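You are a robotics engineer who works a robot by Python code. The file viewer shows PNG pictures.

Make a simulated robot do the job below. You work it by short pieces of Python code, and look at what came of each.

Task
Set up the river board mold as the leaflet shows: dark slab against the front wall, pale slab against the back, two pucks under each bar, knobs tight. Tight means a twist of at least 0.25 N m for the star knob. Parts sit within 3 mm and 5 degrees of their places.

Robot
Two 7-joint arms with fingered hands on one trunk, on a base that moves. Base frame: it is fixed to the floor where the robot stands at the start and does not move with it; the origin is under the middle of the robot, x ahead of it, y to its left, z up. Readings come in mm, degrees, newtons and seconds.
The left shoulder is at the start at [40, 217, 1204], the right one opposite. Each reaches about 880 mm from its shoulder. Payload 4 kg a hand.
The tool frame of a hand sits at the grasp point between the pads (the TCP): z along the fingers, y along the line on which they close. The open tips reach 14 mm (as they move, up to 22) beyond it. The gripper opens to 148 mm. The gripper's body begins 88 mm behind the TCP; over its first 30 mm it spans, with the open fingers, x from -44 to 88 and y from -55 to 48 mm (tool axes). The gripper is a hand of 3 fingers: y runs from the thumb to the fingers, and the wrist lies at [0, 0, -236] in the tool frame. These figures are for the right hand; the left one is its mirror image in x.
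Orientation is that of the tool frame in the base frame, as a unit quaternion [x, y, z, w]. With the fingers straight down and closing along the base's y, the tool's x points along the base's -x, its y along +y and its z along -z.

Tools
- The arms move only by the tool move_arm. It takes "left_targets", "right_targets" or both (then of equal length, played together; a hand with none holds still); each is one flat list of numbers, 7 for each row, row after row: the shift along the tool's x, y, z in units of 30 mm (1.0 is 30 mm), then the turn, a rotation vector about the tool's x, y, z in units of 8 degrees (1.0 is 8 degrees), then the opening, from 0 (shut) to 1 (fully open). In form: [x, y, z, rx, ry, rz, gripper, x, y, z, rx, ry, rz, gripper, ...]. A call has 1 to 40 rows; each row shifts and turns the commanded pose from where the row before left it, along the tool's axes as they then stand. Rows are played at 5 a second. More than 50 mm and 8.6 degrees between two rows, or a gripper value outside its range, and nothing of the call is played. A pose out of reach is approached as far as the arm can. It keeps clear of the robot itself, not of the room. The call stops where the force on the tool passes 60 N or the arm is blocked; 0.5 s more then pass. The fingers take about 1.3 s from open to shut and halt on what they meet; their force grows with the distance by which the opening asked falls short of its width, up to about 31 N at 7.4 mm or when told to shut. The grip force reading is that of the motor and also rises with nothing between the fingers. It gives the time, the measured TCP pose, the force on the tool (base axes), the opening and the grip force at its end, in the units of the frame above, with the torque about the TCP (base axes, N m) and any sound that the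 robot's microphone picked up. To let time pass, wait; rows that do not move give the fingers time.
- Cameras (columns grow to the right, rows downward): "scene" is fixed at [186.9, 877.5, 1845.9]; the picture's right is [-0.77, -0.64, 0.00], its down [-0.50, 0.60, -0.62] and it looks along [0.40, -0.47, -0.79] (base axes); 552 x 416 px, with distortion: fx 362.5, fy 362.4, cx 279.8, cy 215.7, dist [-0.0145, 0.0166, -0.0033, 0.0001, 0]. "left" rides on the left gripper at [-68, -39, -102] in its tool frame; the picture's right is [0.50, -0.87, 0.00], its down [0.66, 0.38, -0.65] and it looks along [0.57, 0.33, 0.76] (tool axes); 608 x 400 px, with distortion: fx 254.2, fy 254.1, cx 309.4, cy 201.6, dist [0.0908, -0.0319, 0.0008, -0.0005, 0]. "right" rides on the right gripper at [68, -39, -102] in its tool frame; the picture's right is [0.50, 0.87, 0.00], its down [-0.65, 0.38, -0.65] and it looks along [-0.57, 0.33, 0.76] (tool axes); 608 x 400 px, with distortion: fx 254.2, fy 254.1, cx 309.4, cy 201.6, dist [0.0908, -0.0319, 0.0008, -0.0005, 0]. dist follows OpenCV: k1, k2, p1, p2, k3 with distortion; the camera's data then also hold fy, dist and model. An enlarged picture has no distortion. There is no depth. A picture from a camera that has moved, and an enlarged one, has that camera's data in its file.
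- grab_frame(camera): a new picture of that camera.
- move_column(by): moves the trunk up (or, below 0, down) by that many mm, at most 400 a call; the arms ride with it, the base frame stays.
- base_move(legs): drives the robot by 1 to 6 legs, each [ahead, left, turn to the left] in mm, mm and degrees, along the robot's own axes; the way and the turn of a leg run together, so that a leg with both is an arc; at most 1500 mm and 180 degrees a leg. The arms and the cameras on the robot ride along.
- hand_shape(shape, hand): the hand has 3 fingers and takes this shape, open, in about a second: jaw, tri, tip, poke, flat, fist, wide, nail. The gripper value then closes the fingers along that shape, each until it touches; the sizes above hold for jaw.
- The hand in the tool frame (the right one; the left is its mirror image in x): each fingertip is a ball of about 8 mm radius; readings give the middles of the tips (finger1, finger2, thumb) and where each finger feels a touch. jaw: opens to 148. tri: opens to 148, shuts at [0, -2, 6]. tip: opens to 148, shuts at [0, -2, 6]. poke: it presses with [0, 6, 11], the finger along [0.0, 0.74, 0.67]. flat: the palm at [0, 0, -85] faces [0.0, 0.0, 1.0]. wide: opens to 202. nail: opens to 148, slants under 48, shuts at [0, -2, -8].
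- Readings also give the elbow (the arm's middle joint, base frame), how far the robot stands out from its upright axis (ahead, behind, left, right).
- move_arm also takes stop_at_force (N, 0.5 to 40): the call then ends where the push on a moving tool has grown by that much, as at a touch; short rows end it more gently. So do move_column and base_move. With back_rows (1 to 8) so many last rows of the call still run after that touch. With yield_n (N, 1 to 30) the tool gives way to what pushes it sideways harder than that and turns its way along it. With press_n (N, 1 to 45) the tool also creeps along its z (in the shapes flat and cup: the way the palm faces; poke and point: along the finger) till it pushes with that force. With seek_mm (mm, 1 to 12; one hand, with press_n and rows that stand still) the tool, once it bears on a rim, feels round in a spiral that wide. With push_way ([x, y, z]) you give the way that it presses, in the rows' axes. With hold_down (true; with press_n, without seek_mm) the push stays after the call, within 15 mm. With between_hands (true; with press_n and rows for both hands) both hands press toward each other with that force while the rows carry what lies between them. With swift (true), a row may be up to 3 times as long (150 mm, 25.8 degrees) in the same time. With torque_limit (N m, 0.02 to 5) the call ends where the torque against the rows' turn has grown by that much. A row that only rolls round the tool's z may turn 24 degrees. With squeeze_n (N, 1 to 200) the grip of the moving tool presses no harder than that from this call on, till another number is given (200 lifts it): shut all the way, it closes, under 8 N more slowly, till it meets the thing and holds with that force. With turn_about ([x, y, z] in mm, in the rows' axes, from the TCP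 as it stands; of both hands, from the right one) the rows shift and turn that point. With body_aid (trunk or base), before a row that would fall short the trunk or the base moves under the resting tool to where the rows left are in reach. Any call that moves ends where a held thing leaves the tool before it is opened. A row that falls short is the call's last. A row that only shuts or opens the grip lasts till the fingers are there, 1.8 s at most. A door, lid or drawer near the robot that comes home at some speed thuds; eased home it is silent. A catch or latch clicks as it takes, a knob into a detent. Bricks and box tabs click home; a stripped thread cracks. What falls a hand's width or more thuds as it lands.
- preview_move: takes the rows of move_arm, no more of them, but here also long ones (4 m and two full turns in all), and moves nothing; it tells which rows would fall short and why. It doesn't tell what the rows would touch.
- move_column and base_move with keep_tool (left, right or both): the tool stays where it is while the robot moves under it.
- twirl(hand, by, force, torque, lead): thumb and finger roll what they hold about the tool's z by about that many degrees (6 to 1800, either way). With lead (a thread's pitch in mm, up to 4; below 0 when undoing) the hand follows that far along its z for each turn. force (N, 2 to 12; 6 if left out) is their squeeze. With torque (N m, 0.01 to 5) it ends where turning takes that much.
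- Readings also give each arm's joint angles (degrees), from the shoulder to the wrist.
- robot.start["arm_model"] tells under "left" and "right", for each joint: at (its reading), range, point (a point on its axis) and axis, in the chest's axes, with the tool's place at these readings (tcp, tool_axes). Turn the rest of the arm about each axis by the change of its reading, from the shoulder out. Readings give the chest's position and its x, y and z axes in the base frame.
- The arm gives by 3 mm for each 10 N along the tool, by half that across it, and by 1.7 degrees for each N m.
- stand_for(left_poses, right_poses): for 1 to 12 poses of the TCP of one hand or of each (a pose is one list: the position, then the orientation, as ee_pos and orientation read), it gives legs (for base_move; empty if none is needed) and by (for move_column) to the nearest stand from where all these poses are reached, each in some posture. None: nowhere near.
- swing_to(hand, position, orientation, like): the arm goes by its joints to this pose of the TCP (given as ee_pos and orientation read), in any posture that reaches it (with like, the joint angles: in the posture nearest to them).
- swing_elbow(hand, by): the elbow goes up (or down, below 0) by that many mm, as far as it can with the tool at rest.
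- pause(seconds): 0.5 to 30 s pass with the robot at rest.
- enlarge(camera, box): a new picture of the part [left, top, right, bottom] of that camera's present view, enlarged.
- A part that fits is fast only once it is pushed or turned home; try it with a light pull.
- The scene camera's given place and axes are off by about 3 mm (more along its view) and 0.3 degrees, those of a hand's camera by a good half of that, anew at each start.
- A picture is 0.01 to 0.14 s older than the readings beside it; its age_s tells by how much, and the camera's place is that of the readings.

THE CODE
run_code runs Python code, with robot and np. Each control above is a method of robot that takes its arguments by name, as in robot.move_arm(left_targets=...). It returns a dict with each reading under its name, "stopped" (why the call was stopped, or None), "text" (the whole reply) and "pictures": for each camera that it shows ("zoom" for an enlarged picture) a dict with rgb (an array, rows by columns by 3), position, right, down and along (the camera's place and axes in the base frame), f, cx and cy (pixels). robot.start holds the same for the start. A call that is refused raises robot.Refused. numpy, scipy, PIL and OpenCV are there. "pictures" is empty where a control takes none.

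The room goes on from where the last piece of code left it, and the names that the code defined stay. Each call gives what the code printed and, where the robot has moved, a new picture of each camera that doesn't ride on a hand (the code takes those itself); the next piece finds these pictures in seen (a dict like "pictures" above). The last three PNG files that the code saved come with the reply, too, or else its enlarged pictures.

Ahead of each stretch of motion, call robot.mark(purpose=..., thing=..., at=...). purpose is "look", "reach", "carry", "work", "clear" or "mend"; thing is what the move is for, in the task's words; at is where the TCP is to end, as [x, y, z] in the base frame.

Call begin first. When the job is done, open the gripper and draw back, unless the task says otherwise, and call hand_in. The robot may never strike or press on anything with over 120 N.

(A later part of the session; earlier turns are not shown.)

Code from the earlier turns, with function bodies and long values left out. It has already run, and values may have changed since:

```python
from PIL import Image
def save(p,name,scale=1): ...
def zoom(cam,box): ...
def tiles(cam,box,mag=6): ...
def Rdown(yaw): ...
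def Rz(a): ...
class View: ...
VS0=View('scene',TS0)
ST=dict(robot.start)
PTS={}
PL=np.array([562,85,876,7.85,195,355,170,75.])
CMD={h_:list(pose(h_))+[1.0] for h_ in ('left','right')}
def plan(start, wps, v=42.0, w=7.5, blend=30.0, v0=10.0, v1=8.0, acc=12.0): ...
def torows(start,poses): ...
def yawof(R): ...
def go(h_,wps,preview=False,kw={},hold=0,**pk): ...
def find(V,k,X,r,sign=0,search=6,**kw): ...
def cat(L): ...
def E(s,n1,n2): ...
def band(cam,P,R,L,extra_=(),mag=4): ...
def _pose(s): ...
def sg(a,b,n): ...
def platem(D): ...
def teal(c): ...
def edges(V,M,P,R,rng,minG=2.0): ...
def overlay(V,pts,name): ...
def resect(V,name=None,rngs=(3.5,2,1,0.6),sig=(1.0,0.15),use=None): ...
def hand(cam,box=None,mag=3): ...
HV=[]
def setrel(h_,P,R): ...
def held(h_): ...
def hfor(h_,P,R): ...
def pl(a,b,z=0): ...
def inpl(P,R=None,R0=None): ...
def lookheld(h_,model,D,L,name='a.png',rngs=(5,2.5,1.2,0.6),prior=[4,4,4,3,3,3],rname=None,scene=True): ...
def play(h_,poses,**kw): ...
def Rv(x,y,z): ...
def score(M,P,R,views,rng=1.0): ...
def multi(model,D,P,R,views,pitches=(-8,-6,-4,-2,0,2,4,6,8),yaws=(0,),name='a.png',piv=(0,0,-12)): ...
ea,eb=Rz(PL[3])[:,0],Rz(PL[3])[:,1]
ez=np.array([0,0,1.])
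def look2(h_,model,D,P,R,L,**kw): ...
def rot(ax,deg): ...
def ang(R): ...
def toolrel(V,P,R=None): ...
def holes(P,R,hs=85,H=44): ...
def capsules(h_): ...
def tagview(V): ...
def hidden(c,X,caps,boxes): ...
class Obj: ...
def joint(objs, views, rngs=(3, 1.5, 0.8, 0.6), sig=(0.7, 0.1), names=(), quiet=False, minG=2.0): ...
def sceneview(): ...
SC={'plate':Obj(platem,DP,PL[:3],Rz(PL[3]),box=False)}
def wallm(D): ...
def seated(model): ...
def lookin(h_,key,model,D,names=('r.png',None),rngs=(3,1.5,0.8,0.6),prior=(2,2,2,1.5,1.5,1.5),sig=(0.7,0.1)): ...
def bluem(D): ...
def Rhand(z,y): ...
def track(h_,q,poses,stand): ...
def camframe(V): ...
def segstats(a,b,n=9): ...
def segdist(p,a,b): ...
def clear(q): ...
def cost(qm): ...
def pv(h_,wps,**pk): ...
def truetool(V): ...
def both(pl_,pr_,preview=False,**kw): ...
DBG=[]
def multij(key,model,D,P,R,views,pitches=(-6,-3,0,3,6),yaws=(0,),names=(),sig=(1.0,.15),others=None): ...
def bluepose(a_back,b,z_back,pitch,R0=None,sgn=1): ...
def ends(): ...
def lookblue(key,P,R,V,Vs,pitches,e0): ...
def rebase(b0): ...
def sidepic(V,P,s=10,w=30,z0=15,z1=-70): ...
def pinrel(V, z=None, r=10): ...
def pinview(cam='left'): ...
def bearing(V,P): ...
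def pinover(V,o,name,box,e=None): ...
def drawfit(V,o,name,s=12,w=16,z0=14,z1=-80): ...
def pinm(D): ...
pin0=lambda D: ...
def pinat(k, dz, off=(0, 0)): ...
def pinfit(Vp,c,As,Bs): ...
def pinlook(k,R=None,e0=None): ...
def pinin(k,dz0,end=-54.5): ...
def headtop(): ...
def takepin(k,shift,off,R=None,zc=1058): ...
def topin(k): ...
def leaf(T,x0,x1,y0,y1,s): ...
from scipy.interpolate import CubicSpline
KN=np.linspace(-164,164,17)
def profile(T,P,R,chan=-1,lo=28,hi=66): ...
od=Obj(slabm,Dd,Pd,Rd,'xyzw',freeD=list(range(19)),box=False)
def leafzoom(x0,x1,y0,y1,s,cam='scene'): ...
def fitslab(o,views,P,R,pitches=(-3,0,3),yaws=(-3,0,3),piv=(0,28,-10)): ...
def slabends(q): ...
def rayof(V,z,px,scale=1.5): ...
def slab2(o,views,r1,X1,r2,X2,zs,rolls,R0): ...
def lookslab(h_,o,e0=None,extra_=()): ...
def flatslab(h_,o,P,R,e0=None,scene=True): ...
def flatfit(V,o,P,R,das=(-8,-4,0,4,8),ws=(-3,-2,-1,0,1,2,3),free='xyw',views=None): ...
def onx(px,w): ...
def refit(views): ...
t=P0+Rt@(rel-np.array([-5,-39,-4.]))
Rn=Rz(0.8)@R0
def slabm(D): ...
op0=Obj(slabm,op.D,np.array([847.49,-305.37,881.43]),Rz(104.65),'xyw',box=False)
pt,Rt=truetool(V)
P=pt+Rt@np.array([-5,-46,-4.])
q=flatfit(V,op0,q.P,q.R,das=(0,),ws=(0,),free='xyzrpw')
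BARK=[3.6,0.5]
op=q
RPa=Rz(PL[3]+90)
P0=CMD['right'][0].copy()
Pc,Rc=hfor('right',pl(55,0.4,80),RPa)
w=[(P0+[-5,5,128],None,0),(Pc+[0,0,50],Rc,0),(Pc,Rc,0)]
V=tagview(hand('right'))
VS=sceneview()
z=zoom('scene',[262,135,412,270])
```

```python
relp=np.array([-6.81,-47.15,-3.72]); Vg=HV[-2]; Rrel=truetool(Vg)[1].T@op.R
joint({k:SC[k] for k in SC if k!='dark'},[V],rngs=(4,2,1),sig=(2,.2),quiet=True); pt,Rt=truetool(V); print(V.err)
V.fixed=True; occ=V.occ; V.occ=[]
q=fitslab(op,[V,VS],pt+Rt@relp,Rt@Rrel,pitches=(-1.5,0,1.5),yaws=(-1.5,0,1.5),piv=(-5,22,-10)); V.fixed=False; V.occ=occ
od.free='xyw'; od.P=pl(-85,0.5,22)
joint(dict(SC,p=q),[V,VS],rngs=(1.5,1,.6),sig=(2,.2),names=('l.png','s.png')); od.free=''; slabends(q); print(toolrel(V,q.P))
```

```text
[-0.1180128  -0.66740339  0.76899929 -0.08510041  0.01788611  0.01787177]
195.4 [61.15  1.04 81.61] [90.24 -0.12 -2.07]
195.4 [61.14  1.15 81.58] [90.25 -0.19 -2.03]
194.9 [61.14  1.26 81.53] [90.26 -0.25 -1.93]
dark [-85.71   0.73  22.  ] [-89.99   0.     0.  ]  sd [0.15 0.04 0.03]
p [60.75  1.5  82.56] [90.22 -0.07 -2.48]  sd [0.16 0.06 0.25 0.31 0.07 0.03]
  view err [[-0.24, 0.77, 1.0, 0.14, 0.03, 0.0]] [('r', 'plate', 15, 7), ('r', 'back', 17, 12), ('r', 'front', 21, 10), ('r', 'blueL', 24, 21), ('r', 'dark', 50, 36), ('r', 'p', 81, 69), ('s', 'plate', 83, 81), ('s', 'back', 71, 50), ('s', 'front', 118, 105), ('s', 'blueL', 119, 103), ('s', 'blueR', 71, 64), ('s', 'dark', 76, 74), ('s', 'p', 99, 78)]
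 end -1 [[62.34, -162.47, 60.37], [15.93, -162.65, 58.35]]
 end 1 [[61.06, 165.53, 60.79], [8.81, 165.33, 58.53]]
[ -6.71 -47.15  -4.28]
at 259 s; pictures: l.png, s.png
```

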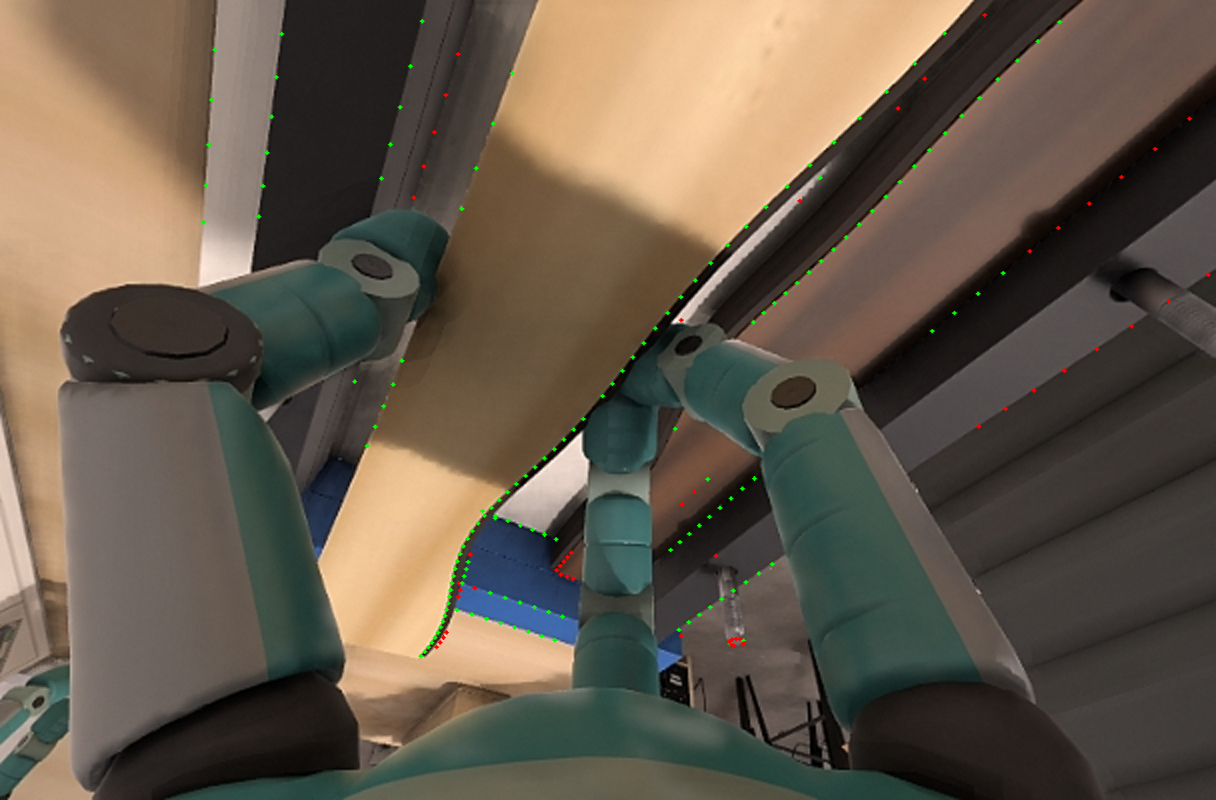

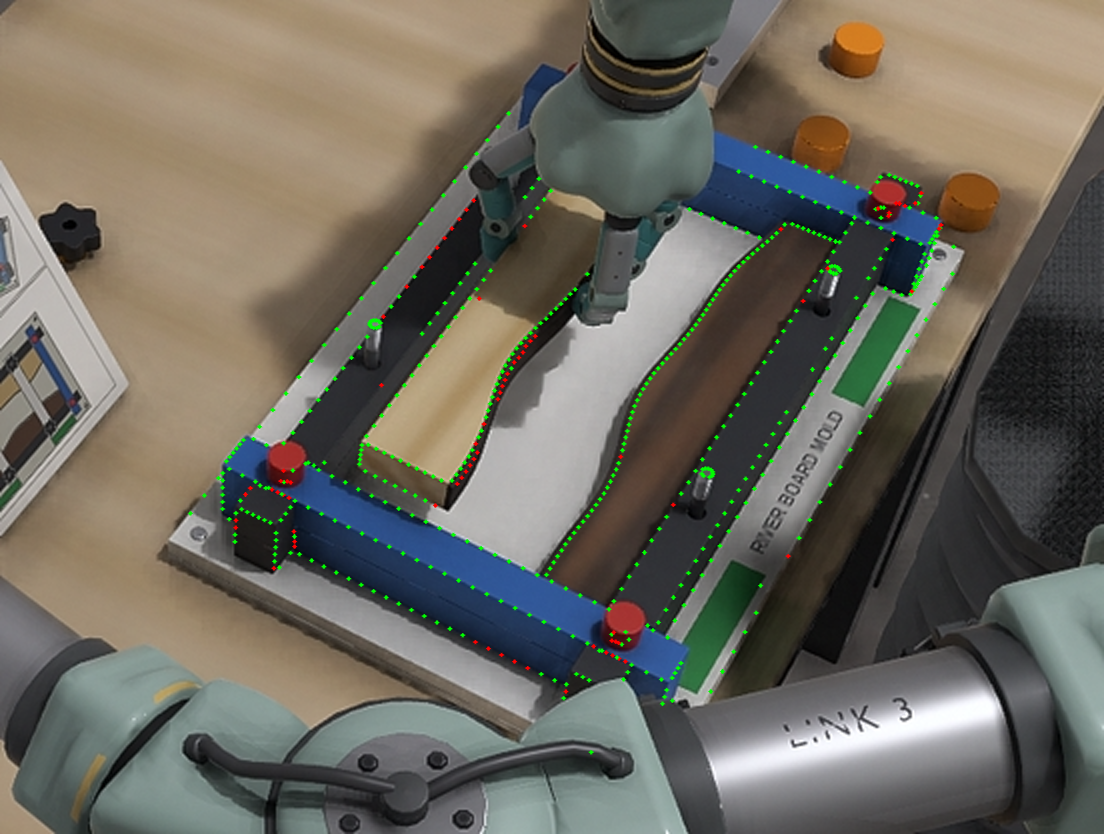

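```python
setrel('right',q.P,q.R); Pc,Rc=hfor('right',pl(55,0.4,69),RPa)
go('right',[(Pc,Rc,0)],v=7,w=1.2,v0=4,v1=3,acc=3,hold=2)
q,V,VS=lookslab('right',op)
```

```text
rel [ -5.25 -50.68  -9.31]
right t 259.8 P [571.4  79.  941.4] yaw 188.44 zdir [-0.01  0.16] err [ 5.7 -0.9  4. ] F [0.1, 0.2, -2.2] M [-0.02, 0.05, 0.02] open 47.2 grip 30.7 
   tips [[-0.3, 6.5, 4.0], [-9.3, 8.3, 1.4], [-0.4, -49.3, 5.2]] q [78.4, 14.9, -79.3, 107.6, -142.7, 125.0, 47.0] elb [579.8, -197.6, 1132.3] stopped None
   | left_mean force: [0.2, -0.1, -0.06] | right_mean force: [-0.05, -0.24, -2.31] | right_touch: [[-2.8, 3.8, 5.2], -, [0.0, -44.5, 5.0]] | right joints allow a turn about the tool's z of: [140.0, -240.0]
186.2 [55.5   1.12 69.28] [90.05 -0.05 -0.75]
186.1 [55.5   1.13 69.34] [90.04 -0.04 -0.82]
185.9 [55.52  1.13 69.3 ] [90.05 -0.03 -0.74]
185.9 [55.49  1.12 69.36] [90.04 -0.05 -0.88]
d [55.47  1.12 69.31] [90.04 -0.05 -0.89]  sd [0.11 0.04 0.2  0.31 0.04 0.02]
  view err [] [('r', 'd', 89, 82), ('s', 'd', 91, 77)]
 end -1 [[55.91, -162.86, 47.16], [9.46, -162.89, 46.44]]
 end 1 [[55.7, 165.14, 47.47], [3.41, 165.11, 46.66]]
[-0.39  0.6   0.88  0.21 -0.03 -0.22] [ -6.66 -47.14  -4.67]
at 260 s; pictures: scene, l.png, s.png
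```

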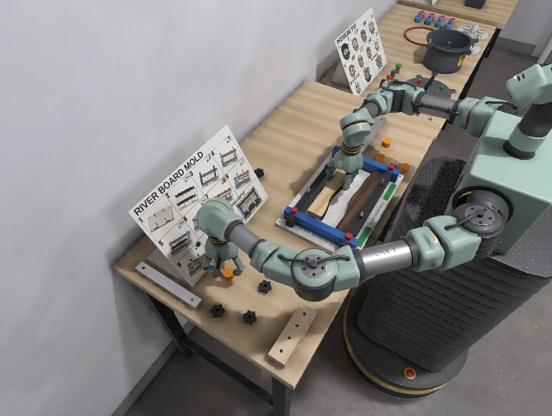

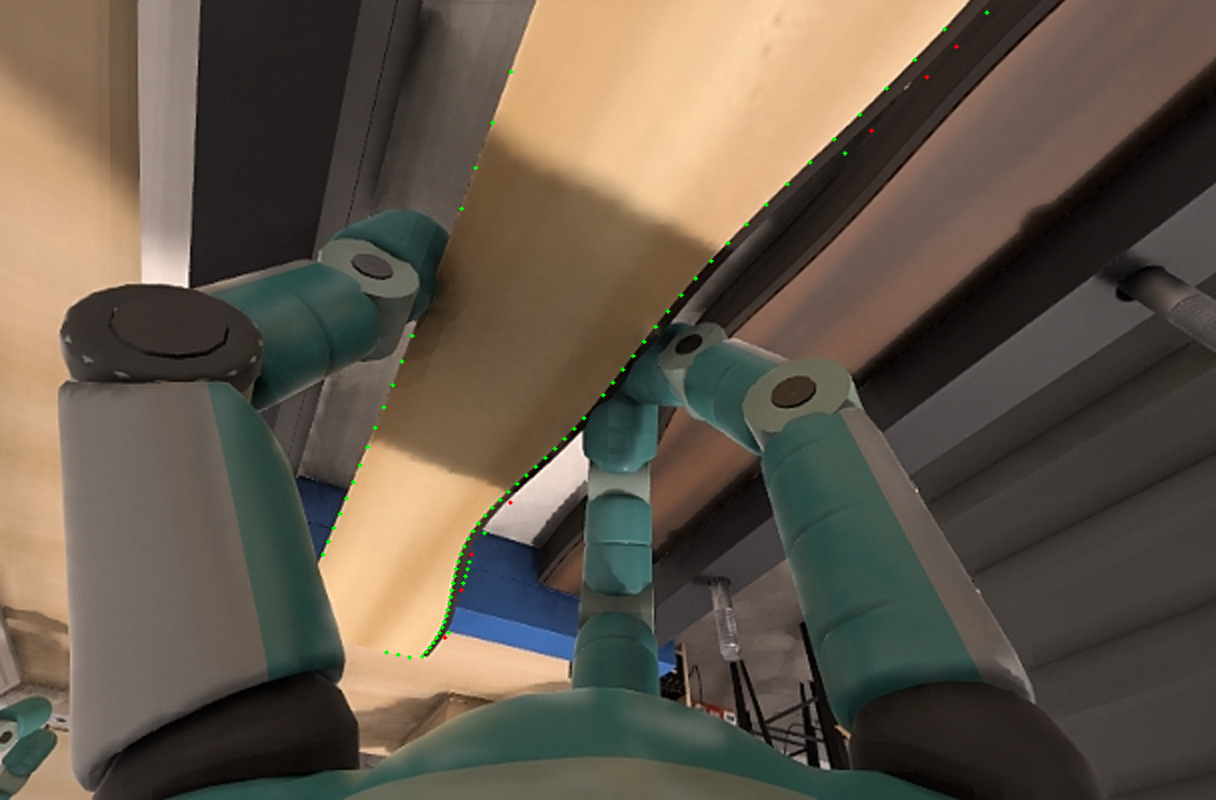

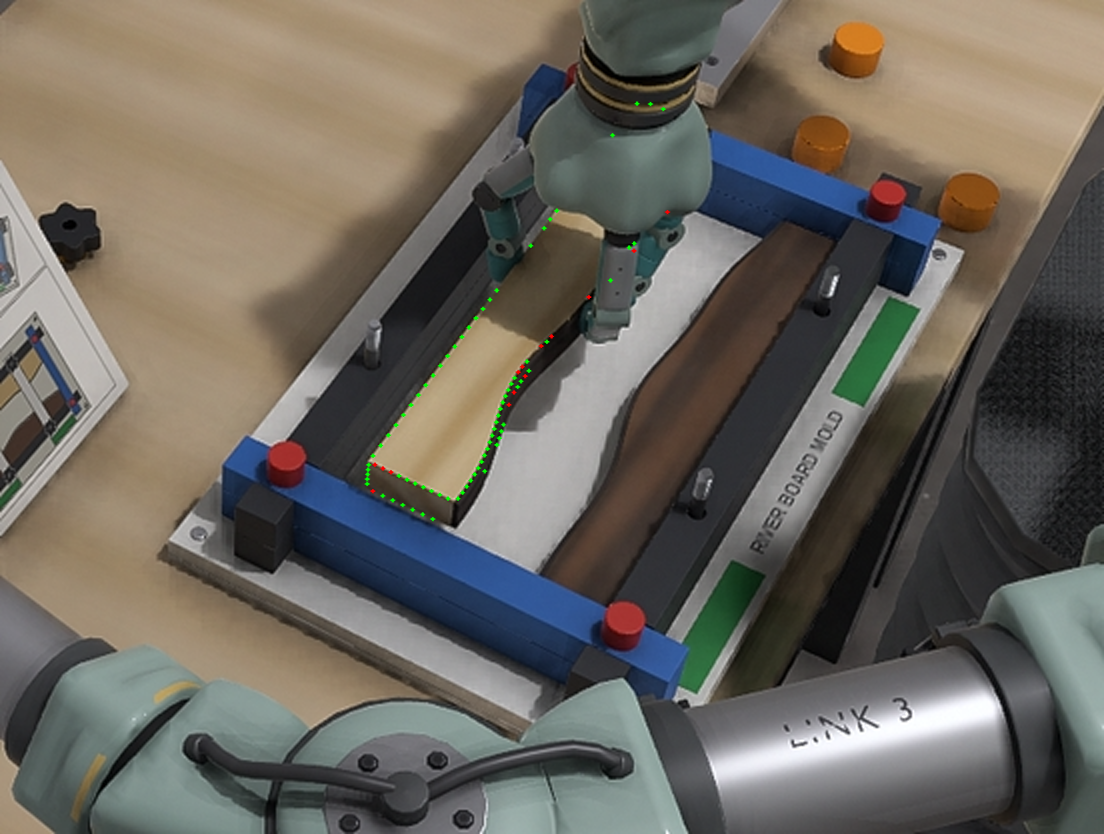

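```python
setrel('right',q.P,RPa); P1,Rc=hfor('right',pl(55,0.4,67.5),RPa); P2,_=hfor('right',pl(55,0.4,57),RPa)
go('right',[(P1,Rc,0),(P2,Rc,0)],v=4,w=1.2,v0=1.5,v1=3,acc=1.5,blend=1,kw=dict(stop_at_force=5))
q,V,VS=lookslab('right',op)
```

```text
rel [ -5.96 -51.16  -9.62]
right t 261.3 P [570.   77.1 930.1] yaw 188.44 zdir [-0.01  0.16] err [ 4.7 -2.   5. ] F [-0.4, 0.9, -2.2] M [-0.03, 0.06, -0.01] open 47.5 grip 31.3 
   tips [[-0.3, 6.5, 4.0], [-9.4, 6.2, 0.8], [0.3, -49.9, 4.8]] q [77.1, 15.3, -80.0, 107.7, -143.5, 123.9, 47.3] elb [577.7, -204.3, 1126.1] stopped None
   | right_touch: [[-0.8, 3.6, 4.7], -, [-0.3, -45.6, 4.7]] | right joints allow a turn about the tool's z of: [140.0, -240.0]
176.7 [55.49 -0.14 57.53] [90.7   0.8  -0.67]
176.3 [55.28 -0.26 57.48] [90.59  0.63 -1.22]
175.7 [55.5  -0.23 57.12] [90.7   0.82 -0.12]
175.0 [55.28 -0.29 57.45] [90.59  0.66 -1.15]
d [55.52 -0.1  57.57] [90.72  0.84 -0.63]  sd [0.11 0.04 0.2  0.28 0.04 0.02]
  view err [] [('r', 'd', 84, 71), ('s', 'd', 97, 81)]
 end -1 [[57.82, -164.39, 37.97], [11.37, -164.98, 37.47]]
 end 1 [[53.72, 163.55, 33.18], [1.42, 162.89, 32.61]]
[ 0.71  2.01 -0.02  0.14 -0.12 -0.16] [ -7.18 -47.79  -4.64]
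at 261 s; pictures: scene, l.png, s.png
```

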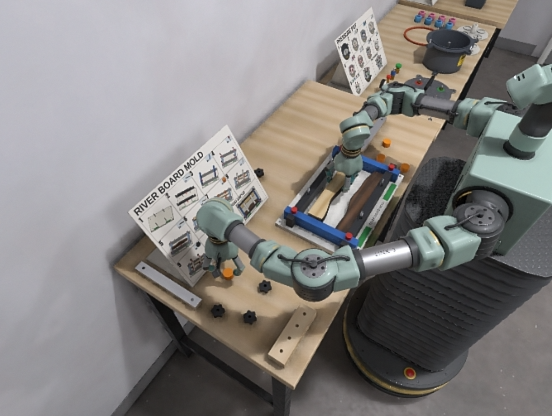

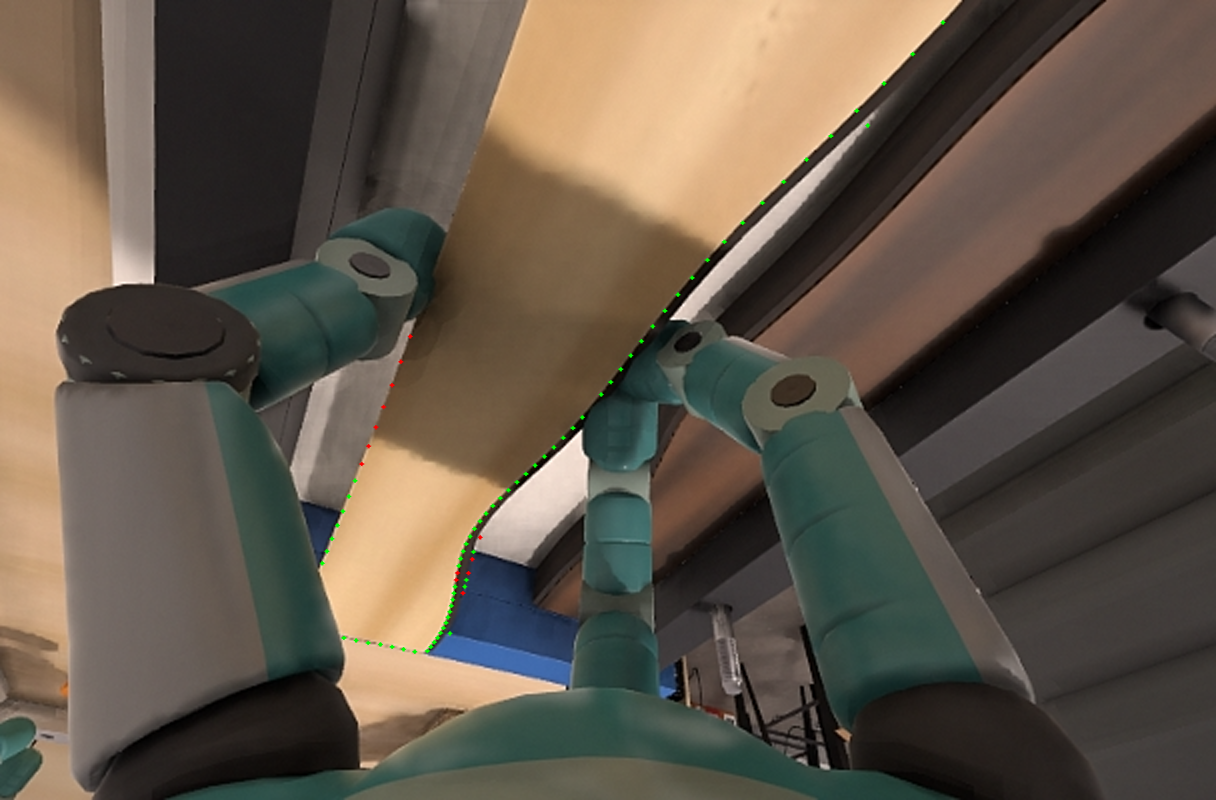

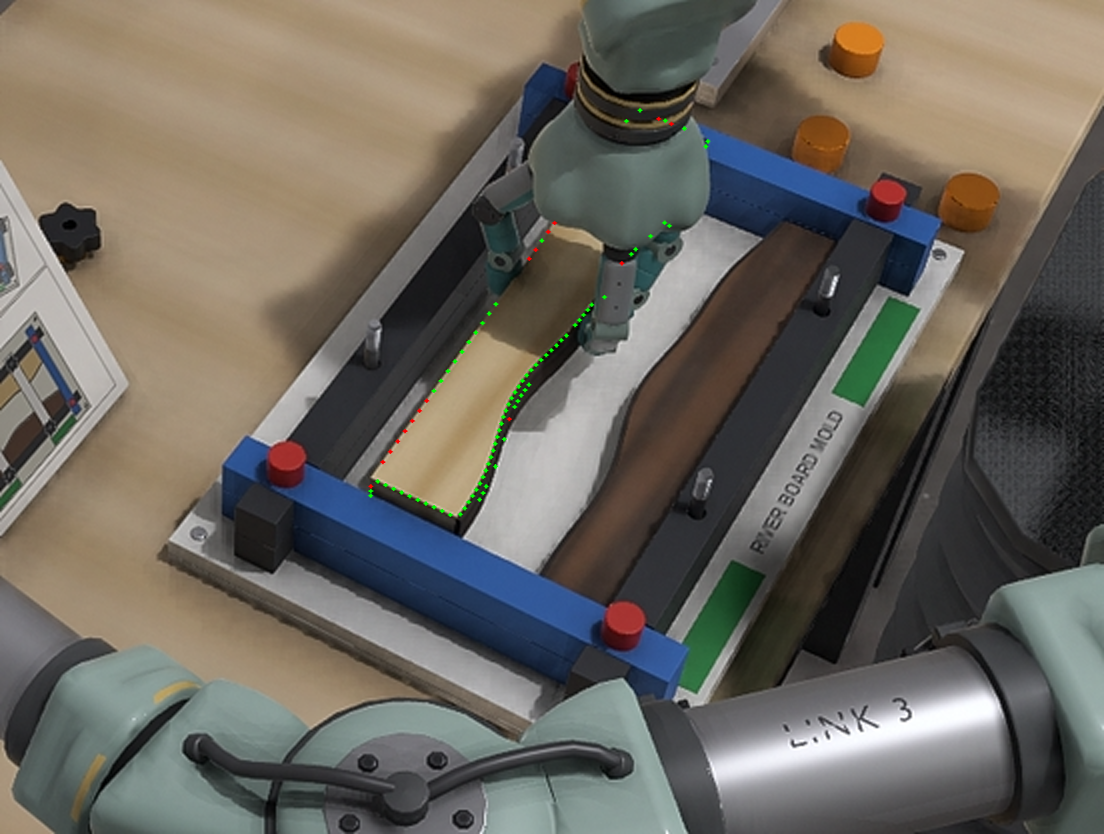

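```python
Rc2=Rz(-0.4)@Rc; P2b=P2+eb*0.9-ea*0.5; P3=P2b-ez*36.5
go('right',[(P2b-ez*1.5,Rc2,0),(P3,Rc2,0)],v=5,v0=1.5,v1=2,acc=1.5,blend=1,w=1,kw=dict(stop_at_force=6))
q,V,VS=lookslab('right',op)
```

```text
right t 263.6 P [570.7  78.2 894.3] yaw 188.03 zdir [-0.01  0.16] err [ 6.  -1.8  5.7] F [-0.3, -0.9, 0.9] M [-0.02, -0.02, -0.04] open 47.4 grip 31.1 
   tips [[0.5, 6.1, 4.1], [-8.7, 6.6, 1.3], [0.3, -49.9, 4.8]] q [73.5, 15.3, -81.9, 106.7, -145.9, 120.8, 48.4] elb [575.7, -199.9, 1101.6] stopped None
   | right_touch: [[-0.5, 4.2, 5.2], -, [0.4, -45.7, 4.4]] | right joints allow a turn about the tool's z of: [140.0, -240.0]
159.8 [54.83 -2.66 22.57] [90.56  0.93 -2.05]
157.8 [54.68 -0.76 22.91] [90.64  0.62 -2.07]
152.8 [54.5  -3.08 21.03] [90.34 -0.88 -0.85]
152.1 [54.3  -3.36 20.54] [90.23 -1.07 -0.83]
d [54.88 -3.07 22.47] [90.59  0.8  -2.11]  sd [0.23 0.04 0.25 0.38 0.07 0.02]
  view err [] [('r', 'd', 77, 54), ('s', 'd', 75, 67)]
 end -1 [[57.38, -167.34, 2.79], [10.97, -167.84, 1.08]]
 end 1 [[54.01, 160.61, -1.81], [1.75, 160.04, -3.73]]
[ 1.07  0.13  0.53  0.04 -0.12 -0.04] [ -4.92 -47.52  -4.77]
at 264 s; pictures: scene, l.png, s.png
```

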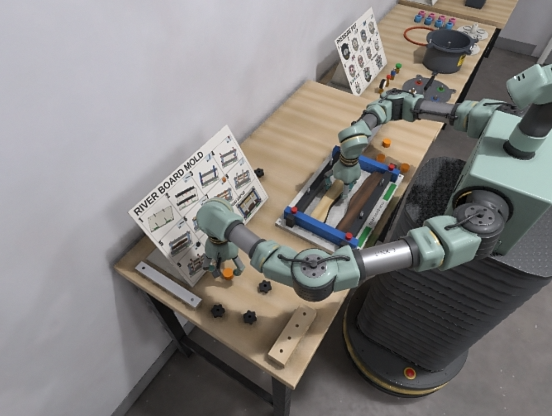

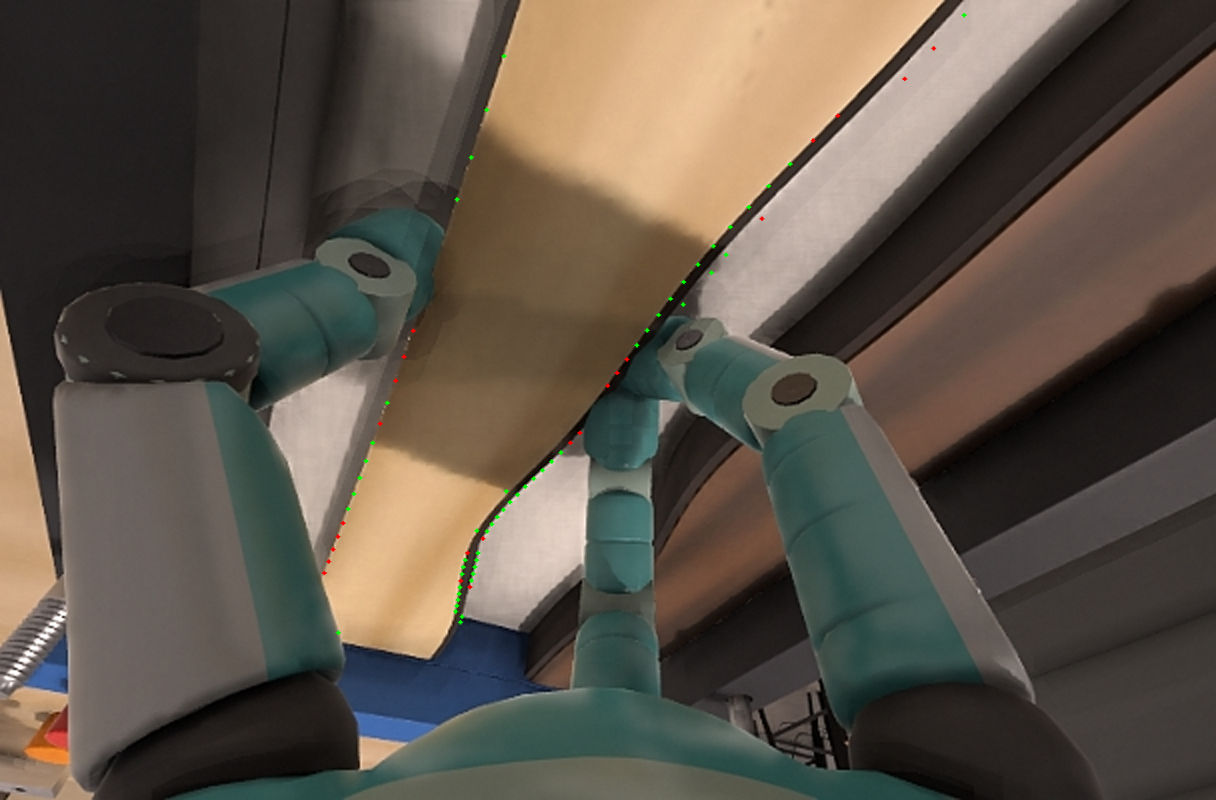

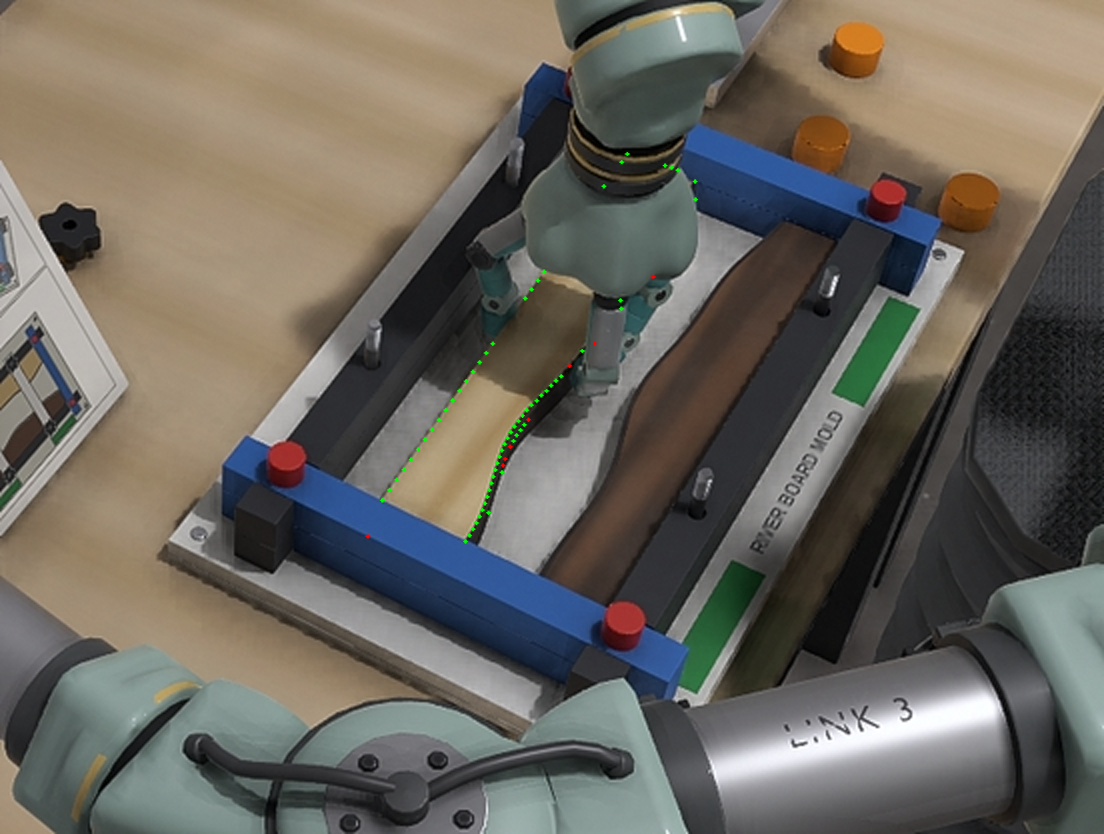

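```python
P0,R0,_=CMD['right']; pt,Rt=truetool(V); off=pt-P0; print('off',off,inpl(pt,Rt))
Rw=Rdown(PL[3]+180-5.7+0.4); Rw=Rw@Rv(22,0,0)
if Rw[2,1]>0: Rw=Rdown(PL[3]+180-5.7+0.4)@Rv(-22,0,0)
mid=pl(-5.4,0.4,13); A=mid-Rw@np.array([0,41,6.])
print([inpl(A+Rw@np.array(t_),np.eye(3))[0] for t_ in ([71,41,6],[-71,41,6],[0,-82,6])])
g94=94/148
w=[(P0+ez*48,None,g94),(A-off+ez*30,Rw,1.0),(A-off,Rw,1.0)]
poses=[[P0,R0,g94]]*2+plan([P0,R0,g94],w,v=16,w=5,v0=6,v1=4,acc=5,blend=8)
for p in poses:
    r_=8+p[2]*74; print([inpl(p[0]+off+p[1]@np.array(t_),np.eye(3))[0].round().tolist() for t_ in ([.866*r_,.5*r_,6],[-.866*r_,.5*r_,6],[0,-r_,6])])
print(robot.preview_move(right_targets=torows(CMD['right'],poses+[[A-off+ea*38,Rw,1.0]]))['text'])
```

```text
off [ 4.13981635 -1.44906299  6.47158472] (array([ 7.38, -7.91, 17.47]), array([ -90.09,   -0.03, -179.72]))
[array([-11.96, -70.3 ,  13.  ]), array([ 1.16, 71.1 , 13.  ]), array([108.16, -10.13,  59.08])]
[[-19.0, -56.0, 12.0], [-21.0, 39.0, 12.0], [62.0, -7.0, 11.0]]
[[-19.0, -56.0, 12.0], [-21.0, 39.0, 12.0], [62.0, -7.0, 11.0]]
[[-19.0, -56.0, 17.0], [-21.0, 39.0, 17.0], [62.0, -7.0, 17.0]]
[[-19.0, -56.0, 28.0], [-21.0, 39.0, 28.0], [62.0, -7.0, 28.0]]
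[[-19.0, -56.0, 44.0], [-21.0, 39.0, 44.0], [62.0, -7.0, 43.0]]
[[-19.0, -56.0, 57.0], [-20.0, 39.0, 57.0], [63.0, -7.0, 57.0]]
[[-18.0, -59.0, 57.0], [-17.0, 46.0, 57.0], [73.0, -7.0, 64.0]]
[[-16.0, -62.0, 54.0], [-13.0, 52.0, 53.0], [83.0, -8.0, 69.0]]
[[-15.0, -65.0, 50.0], [-9.0, 59.0, 50.0], [93.0, -8.0, 76.0]]
[[-13.0, -68.0, 46.0], [-3.0, 66.0, 46.0], [102.0, -9.0, 83.0]]
[[-12.0, -70.0, 39.0], [1.0, 71.0, 39.0], [108.0, -10.0, 85.0]]
[[-12.0, -70.0, 26.0], [1.0, 71.0, 26.0], [108.0, -10.0, 72.0]]
[[-12.0, -70.0, 17.0], [1.0, 71.0, 17.0], [108.0, -10.0, 63.0]]
[[-12.0, -70.0, 13.0], [1.0, 71.0, 13.0], [108.0, -10.0, 59.0]]
every row is in reach
right fingertips at the last pose, as now bent (base frame): [[627.0, 89.0, 904.0], [624.0, 99.0, 906.0], [679.0, 92.0, 924.0]]
at 264 s; pictures: scene
```

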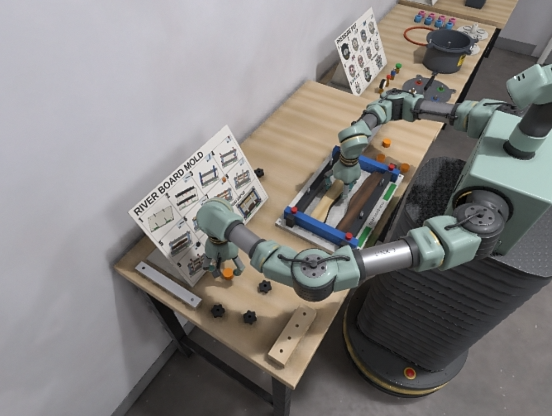

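```python
robot.mark(purpose='reach',thing='pale slab',at=list(A.round()))
w=[(P0+ez*48,None,g94),(A-off+ez*23,Rw,1.0)]
poses=[[P0,R0,g94]]*2+plan([P0,R0,g94],w,v=17,w=5,v0=6,v1=6,acc=5,blend=8)+[[A-off+ez*23,Rw,1.0]]
play('right',poses)
V=tagview(hand('right')); V.err=HV[-2].err.copy(); joint(SC,[V],rngs=(3,1.5,.8),sig=(2,.2),quiet=True); pt,Rt=truetool(V); VS=sceneview()
print('tips',[inpl(pt+Rt@np.array(t_),np.eye(3))[0] for t_ in ST['right_fingertips']], pt-CMD['right'][0])
q=flatfit(V,op,pl(55,0.4,22),RPa,das=(-4,-2,0,2,4),ws=(-1,0,1),views=[V,VS])
```

```text
right t 267.6 P [593.7  84.5 934.1] yaw 181.89 zdir [21.38  0.75] err [ 7.1 -3.6  6. ] F [0.8, 0.3, 1.0] M [0.02, -0.02, 0.0] open 147.3 grip 0.0 
   tips [[70.7, 40.9, 5.9], [-71.6, 41.7, 6.4], [-0.4, -82.9, 6.2]] q [88.0, 12.8, -97.0, 118.3, -153.1, 113.5, 75.8] elb [586.5, -183.3, 1184.2] stopped None
   | right joints allow a turn about the tool's z of: [100.0, -300.0]
tips [array([-12.34, -68.58,  34.62]), array([ 2.22, 72.97, 33.63]), array([109.48, -10.01,  80.57])] [ 4.49012972 -0.52975576  4.83986201]
167.3 [54.81 -0.71 22.  ] [91.03  0.    0.  ]
167.1 [54.83 -0.7  22.  ] [91.04  0.    0.  ]
167.0 [54.8  -0.75 22.  ] [91.03  0.    0.  ]
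166.8 [54.79 -0.74 22.  ] [91.03  0.    0.  ]
d [54.8  -0.77 22.  ] [91.03  0.    0.  ]  sd [0.14 0.03 0.02]
  view err [] [('r', 'd', 114, 81), ('s', 'd', 53, 31)]
 end -1 [[57.73, -164.74, 0.0], [11.29, -165.57, 0.0]]
 end 1 [[51.86, 163.21, 0.0], [-0.43, 162.27, 0.0]]
at 268 s; pictures: scene, l.png
```

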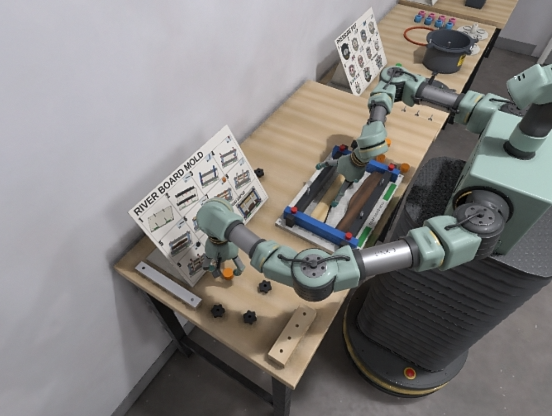

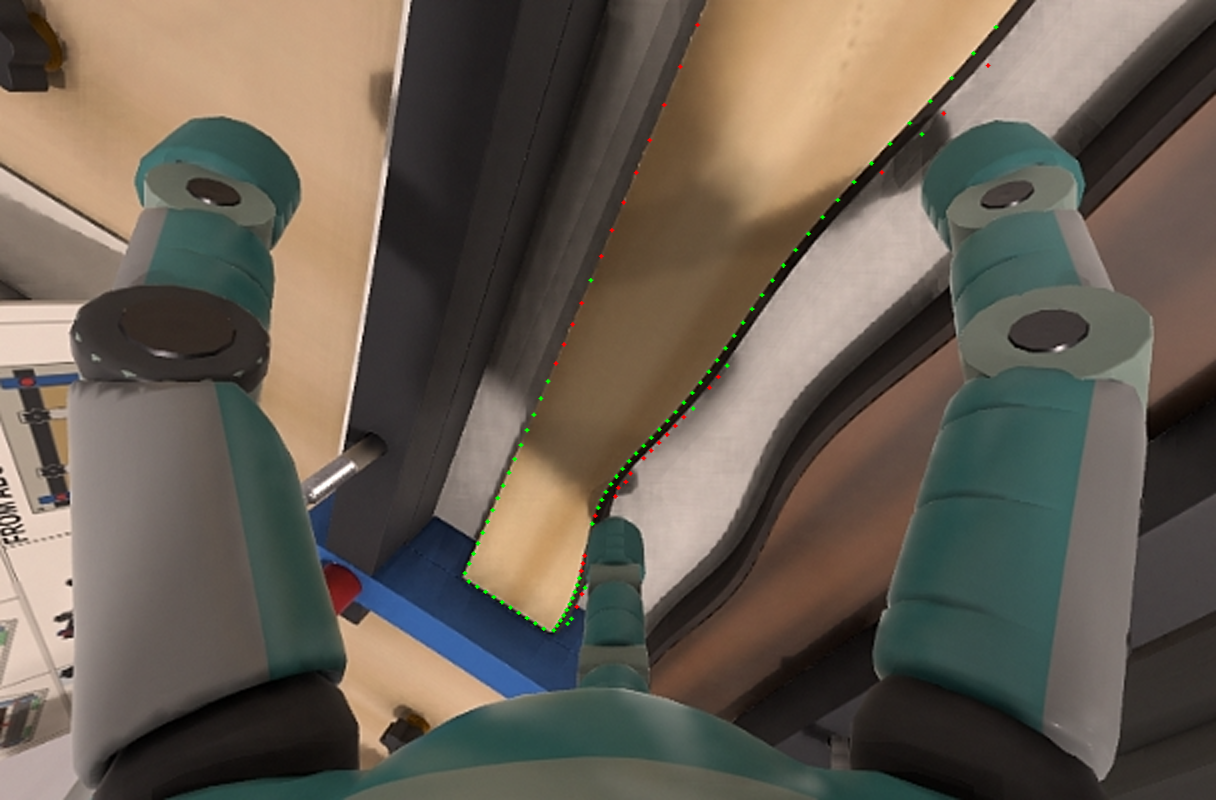

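```python
robot.mark(purpose='work',thing='pale slab',at=list((A+ea*34).round()))
P0,R0,g=CMD['right']; R1=Rz(0.3)@R0; B=P0-ea*1.5-ez*20.5-eb*1.0
poses=plan([P0,R0,g],[(P0-ea*1.5-ez*4-eb*1.0,R1,g),(B,R1,g),(B+ea*33,R1,g)],v=5,v0=4,v1=3,acc=2,blend=2)+[[B+ea*d,R1,g] for d in(35,37,39,41)]
r=play('right',poses,stop_at_force=8)
V=tagview(hand('right')); V.err=HV[-2].err.copy(); joint(SC,[V],rngs=(3,1.5,.8),sig=(2,.2),quiet=True); pt,Rt=truetool(V); VS=sceneview()
print('tips',[inpl(pt+Rt@np.array(t_),np.eye(3))[0] for t_ in ST['right_fingertips']], pt-CMD['right'][0])
q=flatfit(V,op,pl(84,0.4,22),RPa,das=(-1,1,3,5),ws=(-1,0,1),views=[V,VS])
```

```text
right t 271.5 P [628.5  89.2 913. ] yaw 182.04 zdir [21.    0.86] err [ 2.6 -3.4  5.4] F [-4.5, -0.7, -0.3] M [0.05, 0.05, 0.15] open 147.7 grip 0.1 
   tips [[71.4, 42.7, 5.4], [-70.8, 43.5, 6.0], [-0.4, -82.9, 6.2]] q [90.0, 12.9, -102.2, 110.4, -147.2, 101.8, 76.0] elb [589.4, -188.1, 1192.3] stopped None
   | right_touch: [[72.3, 36.5, 8.5], [-71.4, 38.2, 8.0], -] | right joints allow a turn about the tool's z of: [110.0, -290.0]
tips [array([ 22.75, -72.1 ,  14.64]), array([36.6 , 69.43, 13.79]), array([146.36, -12.47,  60.44])] [ 2.01194416 -2.71578882  5.52986626]
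156.7 [85.25 -1.63 22.  ] [90.26  0.    0.  ]
156.4 [85.2  -1.86 22.  ] [90.31  0.    0.  ]
156.0 [85.2  -1.87 22.  ] [90.31  0.    0.  ]
150.8 [82.13 -3.59 22.  ] [90.81  0.    0.  ]
d [85.21 -1.85 22.  ] [90.31  0.    0.  ]  sd [0.16 0.03 0.02]
  view err [] [('r', 'd', 118, 92), ('s', 'd', 18, 8)]
 end -1 [[86.11, -165.84, 0.0], [39.66, -166.1, 0.0]]
 end 1 [[84.32, 162.15, 0.0], [32.02, 161.87, 0.0]]
at 271 s; pictures: scene, l.png
```

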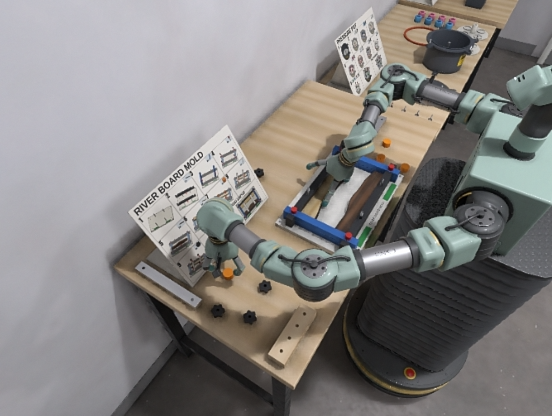

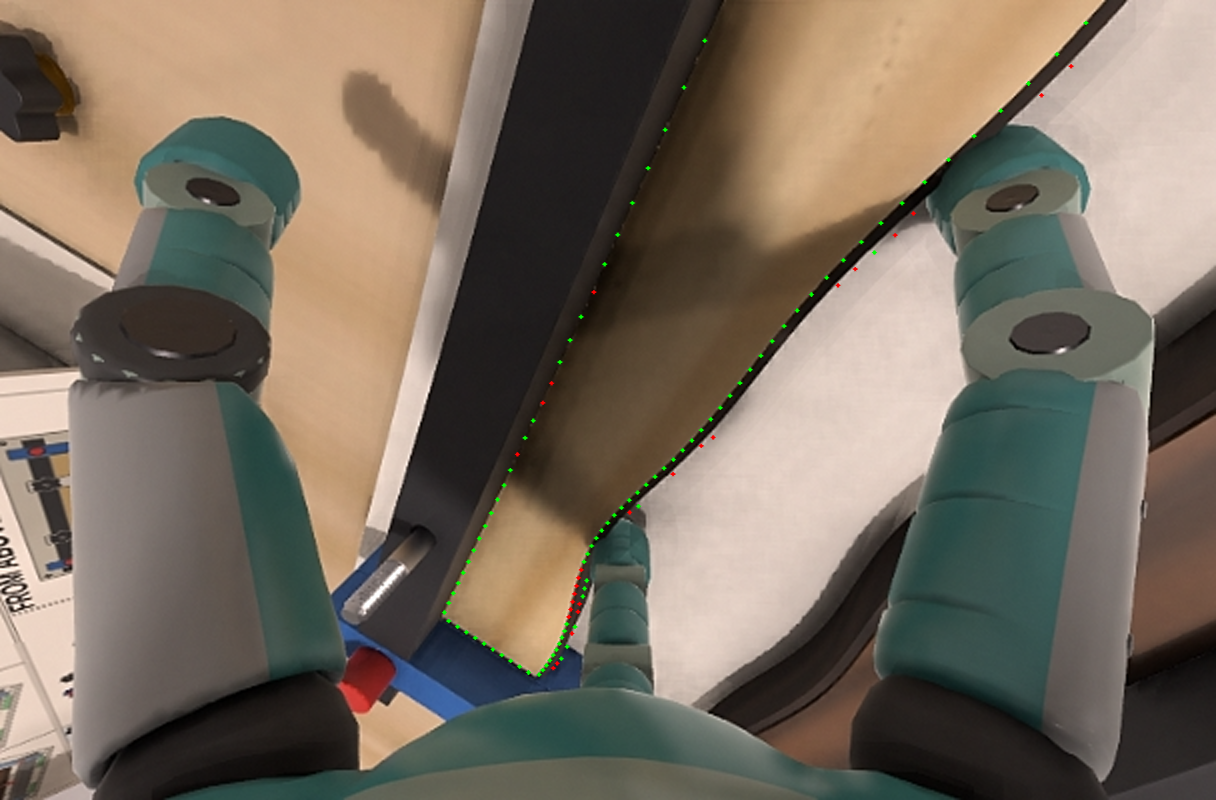

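```python
op.P,op.R=pl(85.2,-0.3,22),q.R.copy(); op.free=''; op.freeD=[]; SC['pale']=op
Vl=tagview(hand('left')); Vl.err=np.array([1,2.5,-2.5,-.2,0,0]); save(Vl.full,'l.png',1.5)
pL=np.array(PTS['pL']); Vsl=View('scene',tiles('scene',[205,255,255,292],6))
c1=find(Vsl,'x',pL,16,0,3,keep=False); c2=find(Vl,'x',pL,16,0,6,keep=False)
print(toolrel(Vl,c2))
for k,c in dict(pA=(563,-183),pB=(467,-195),pC=(590,-277)).items():
    PTS[k]=find(VS0,'x',[c[0],c[1],880.7],16,0,8,keep=False); find(VS,'x',PTS[k],16,0,3,keep=False); print(k,inpl(PTS[k],np.eye(3))[0])
Image.fromarray(np.hstack(DBG[-8:-4]+DBG[-4::2])).save('d.png')
Image.fromarray(sidepic(Vsl,c1,s=10,w=25,z0=20,z1=-45)).save('p.png')
```

```text
scene x [658.48 560.1  880.65] r 15.82 e 0.163 REJ
left x [656.59 560.32 880.65] r 15.75 e 0.106 
[-0.27 -1.13 44.2 ]
scene x [ 558.78 -185.81  880.7 ] r 15.95 e 0.321 REJ
scene x [ 563.46 -186.05  880.7 ] r 15.92 e 0.222 REJ
pA [ -39.23 -268.29    3.08]
scene x [ 466.91 -201.89  880.7 ] r 15.95 e 0.461 REJ
scene x [ 467.17 -198.96  880.7 ] r 15.99 e 0.153 REJ
pB [-132.45 -271.47    3.08]
scene x [ 592.99 -280.54  880.7 ] r 15.93 e 0.183 REJ
scene x [ 592.87 -280.51  880.7 ] r 15.97 e 0.128 
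pC [ -18.49 -366.85    3.08]
at 271 s; pictures: l.png, d.png, p.png
```

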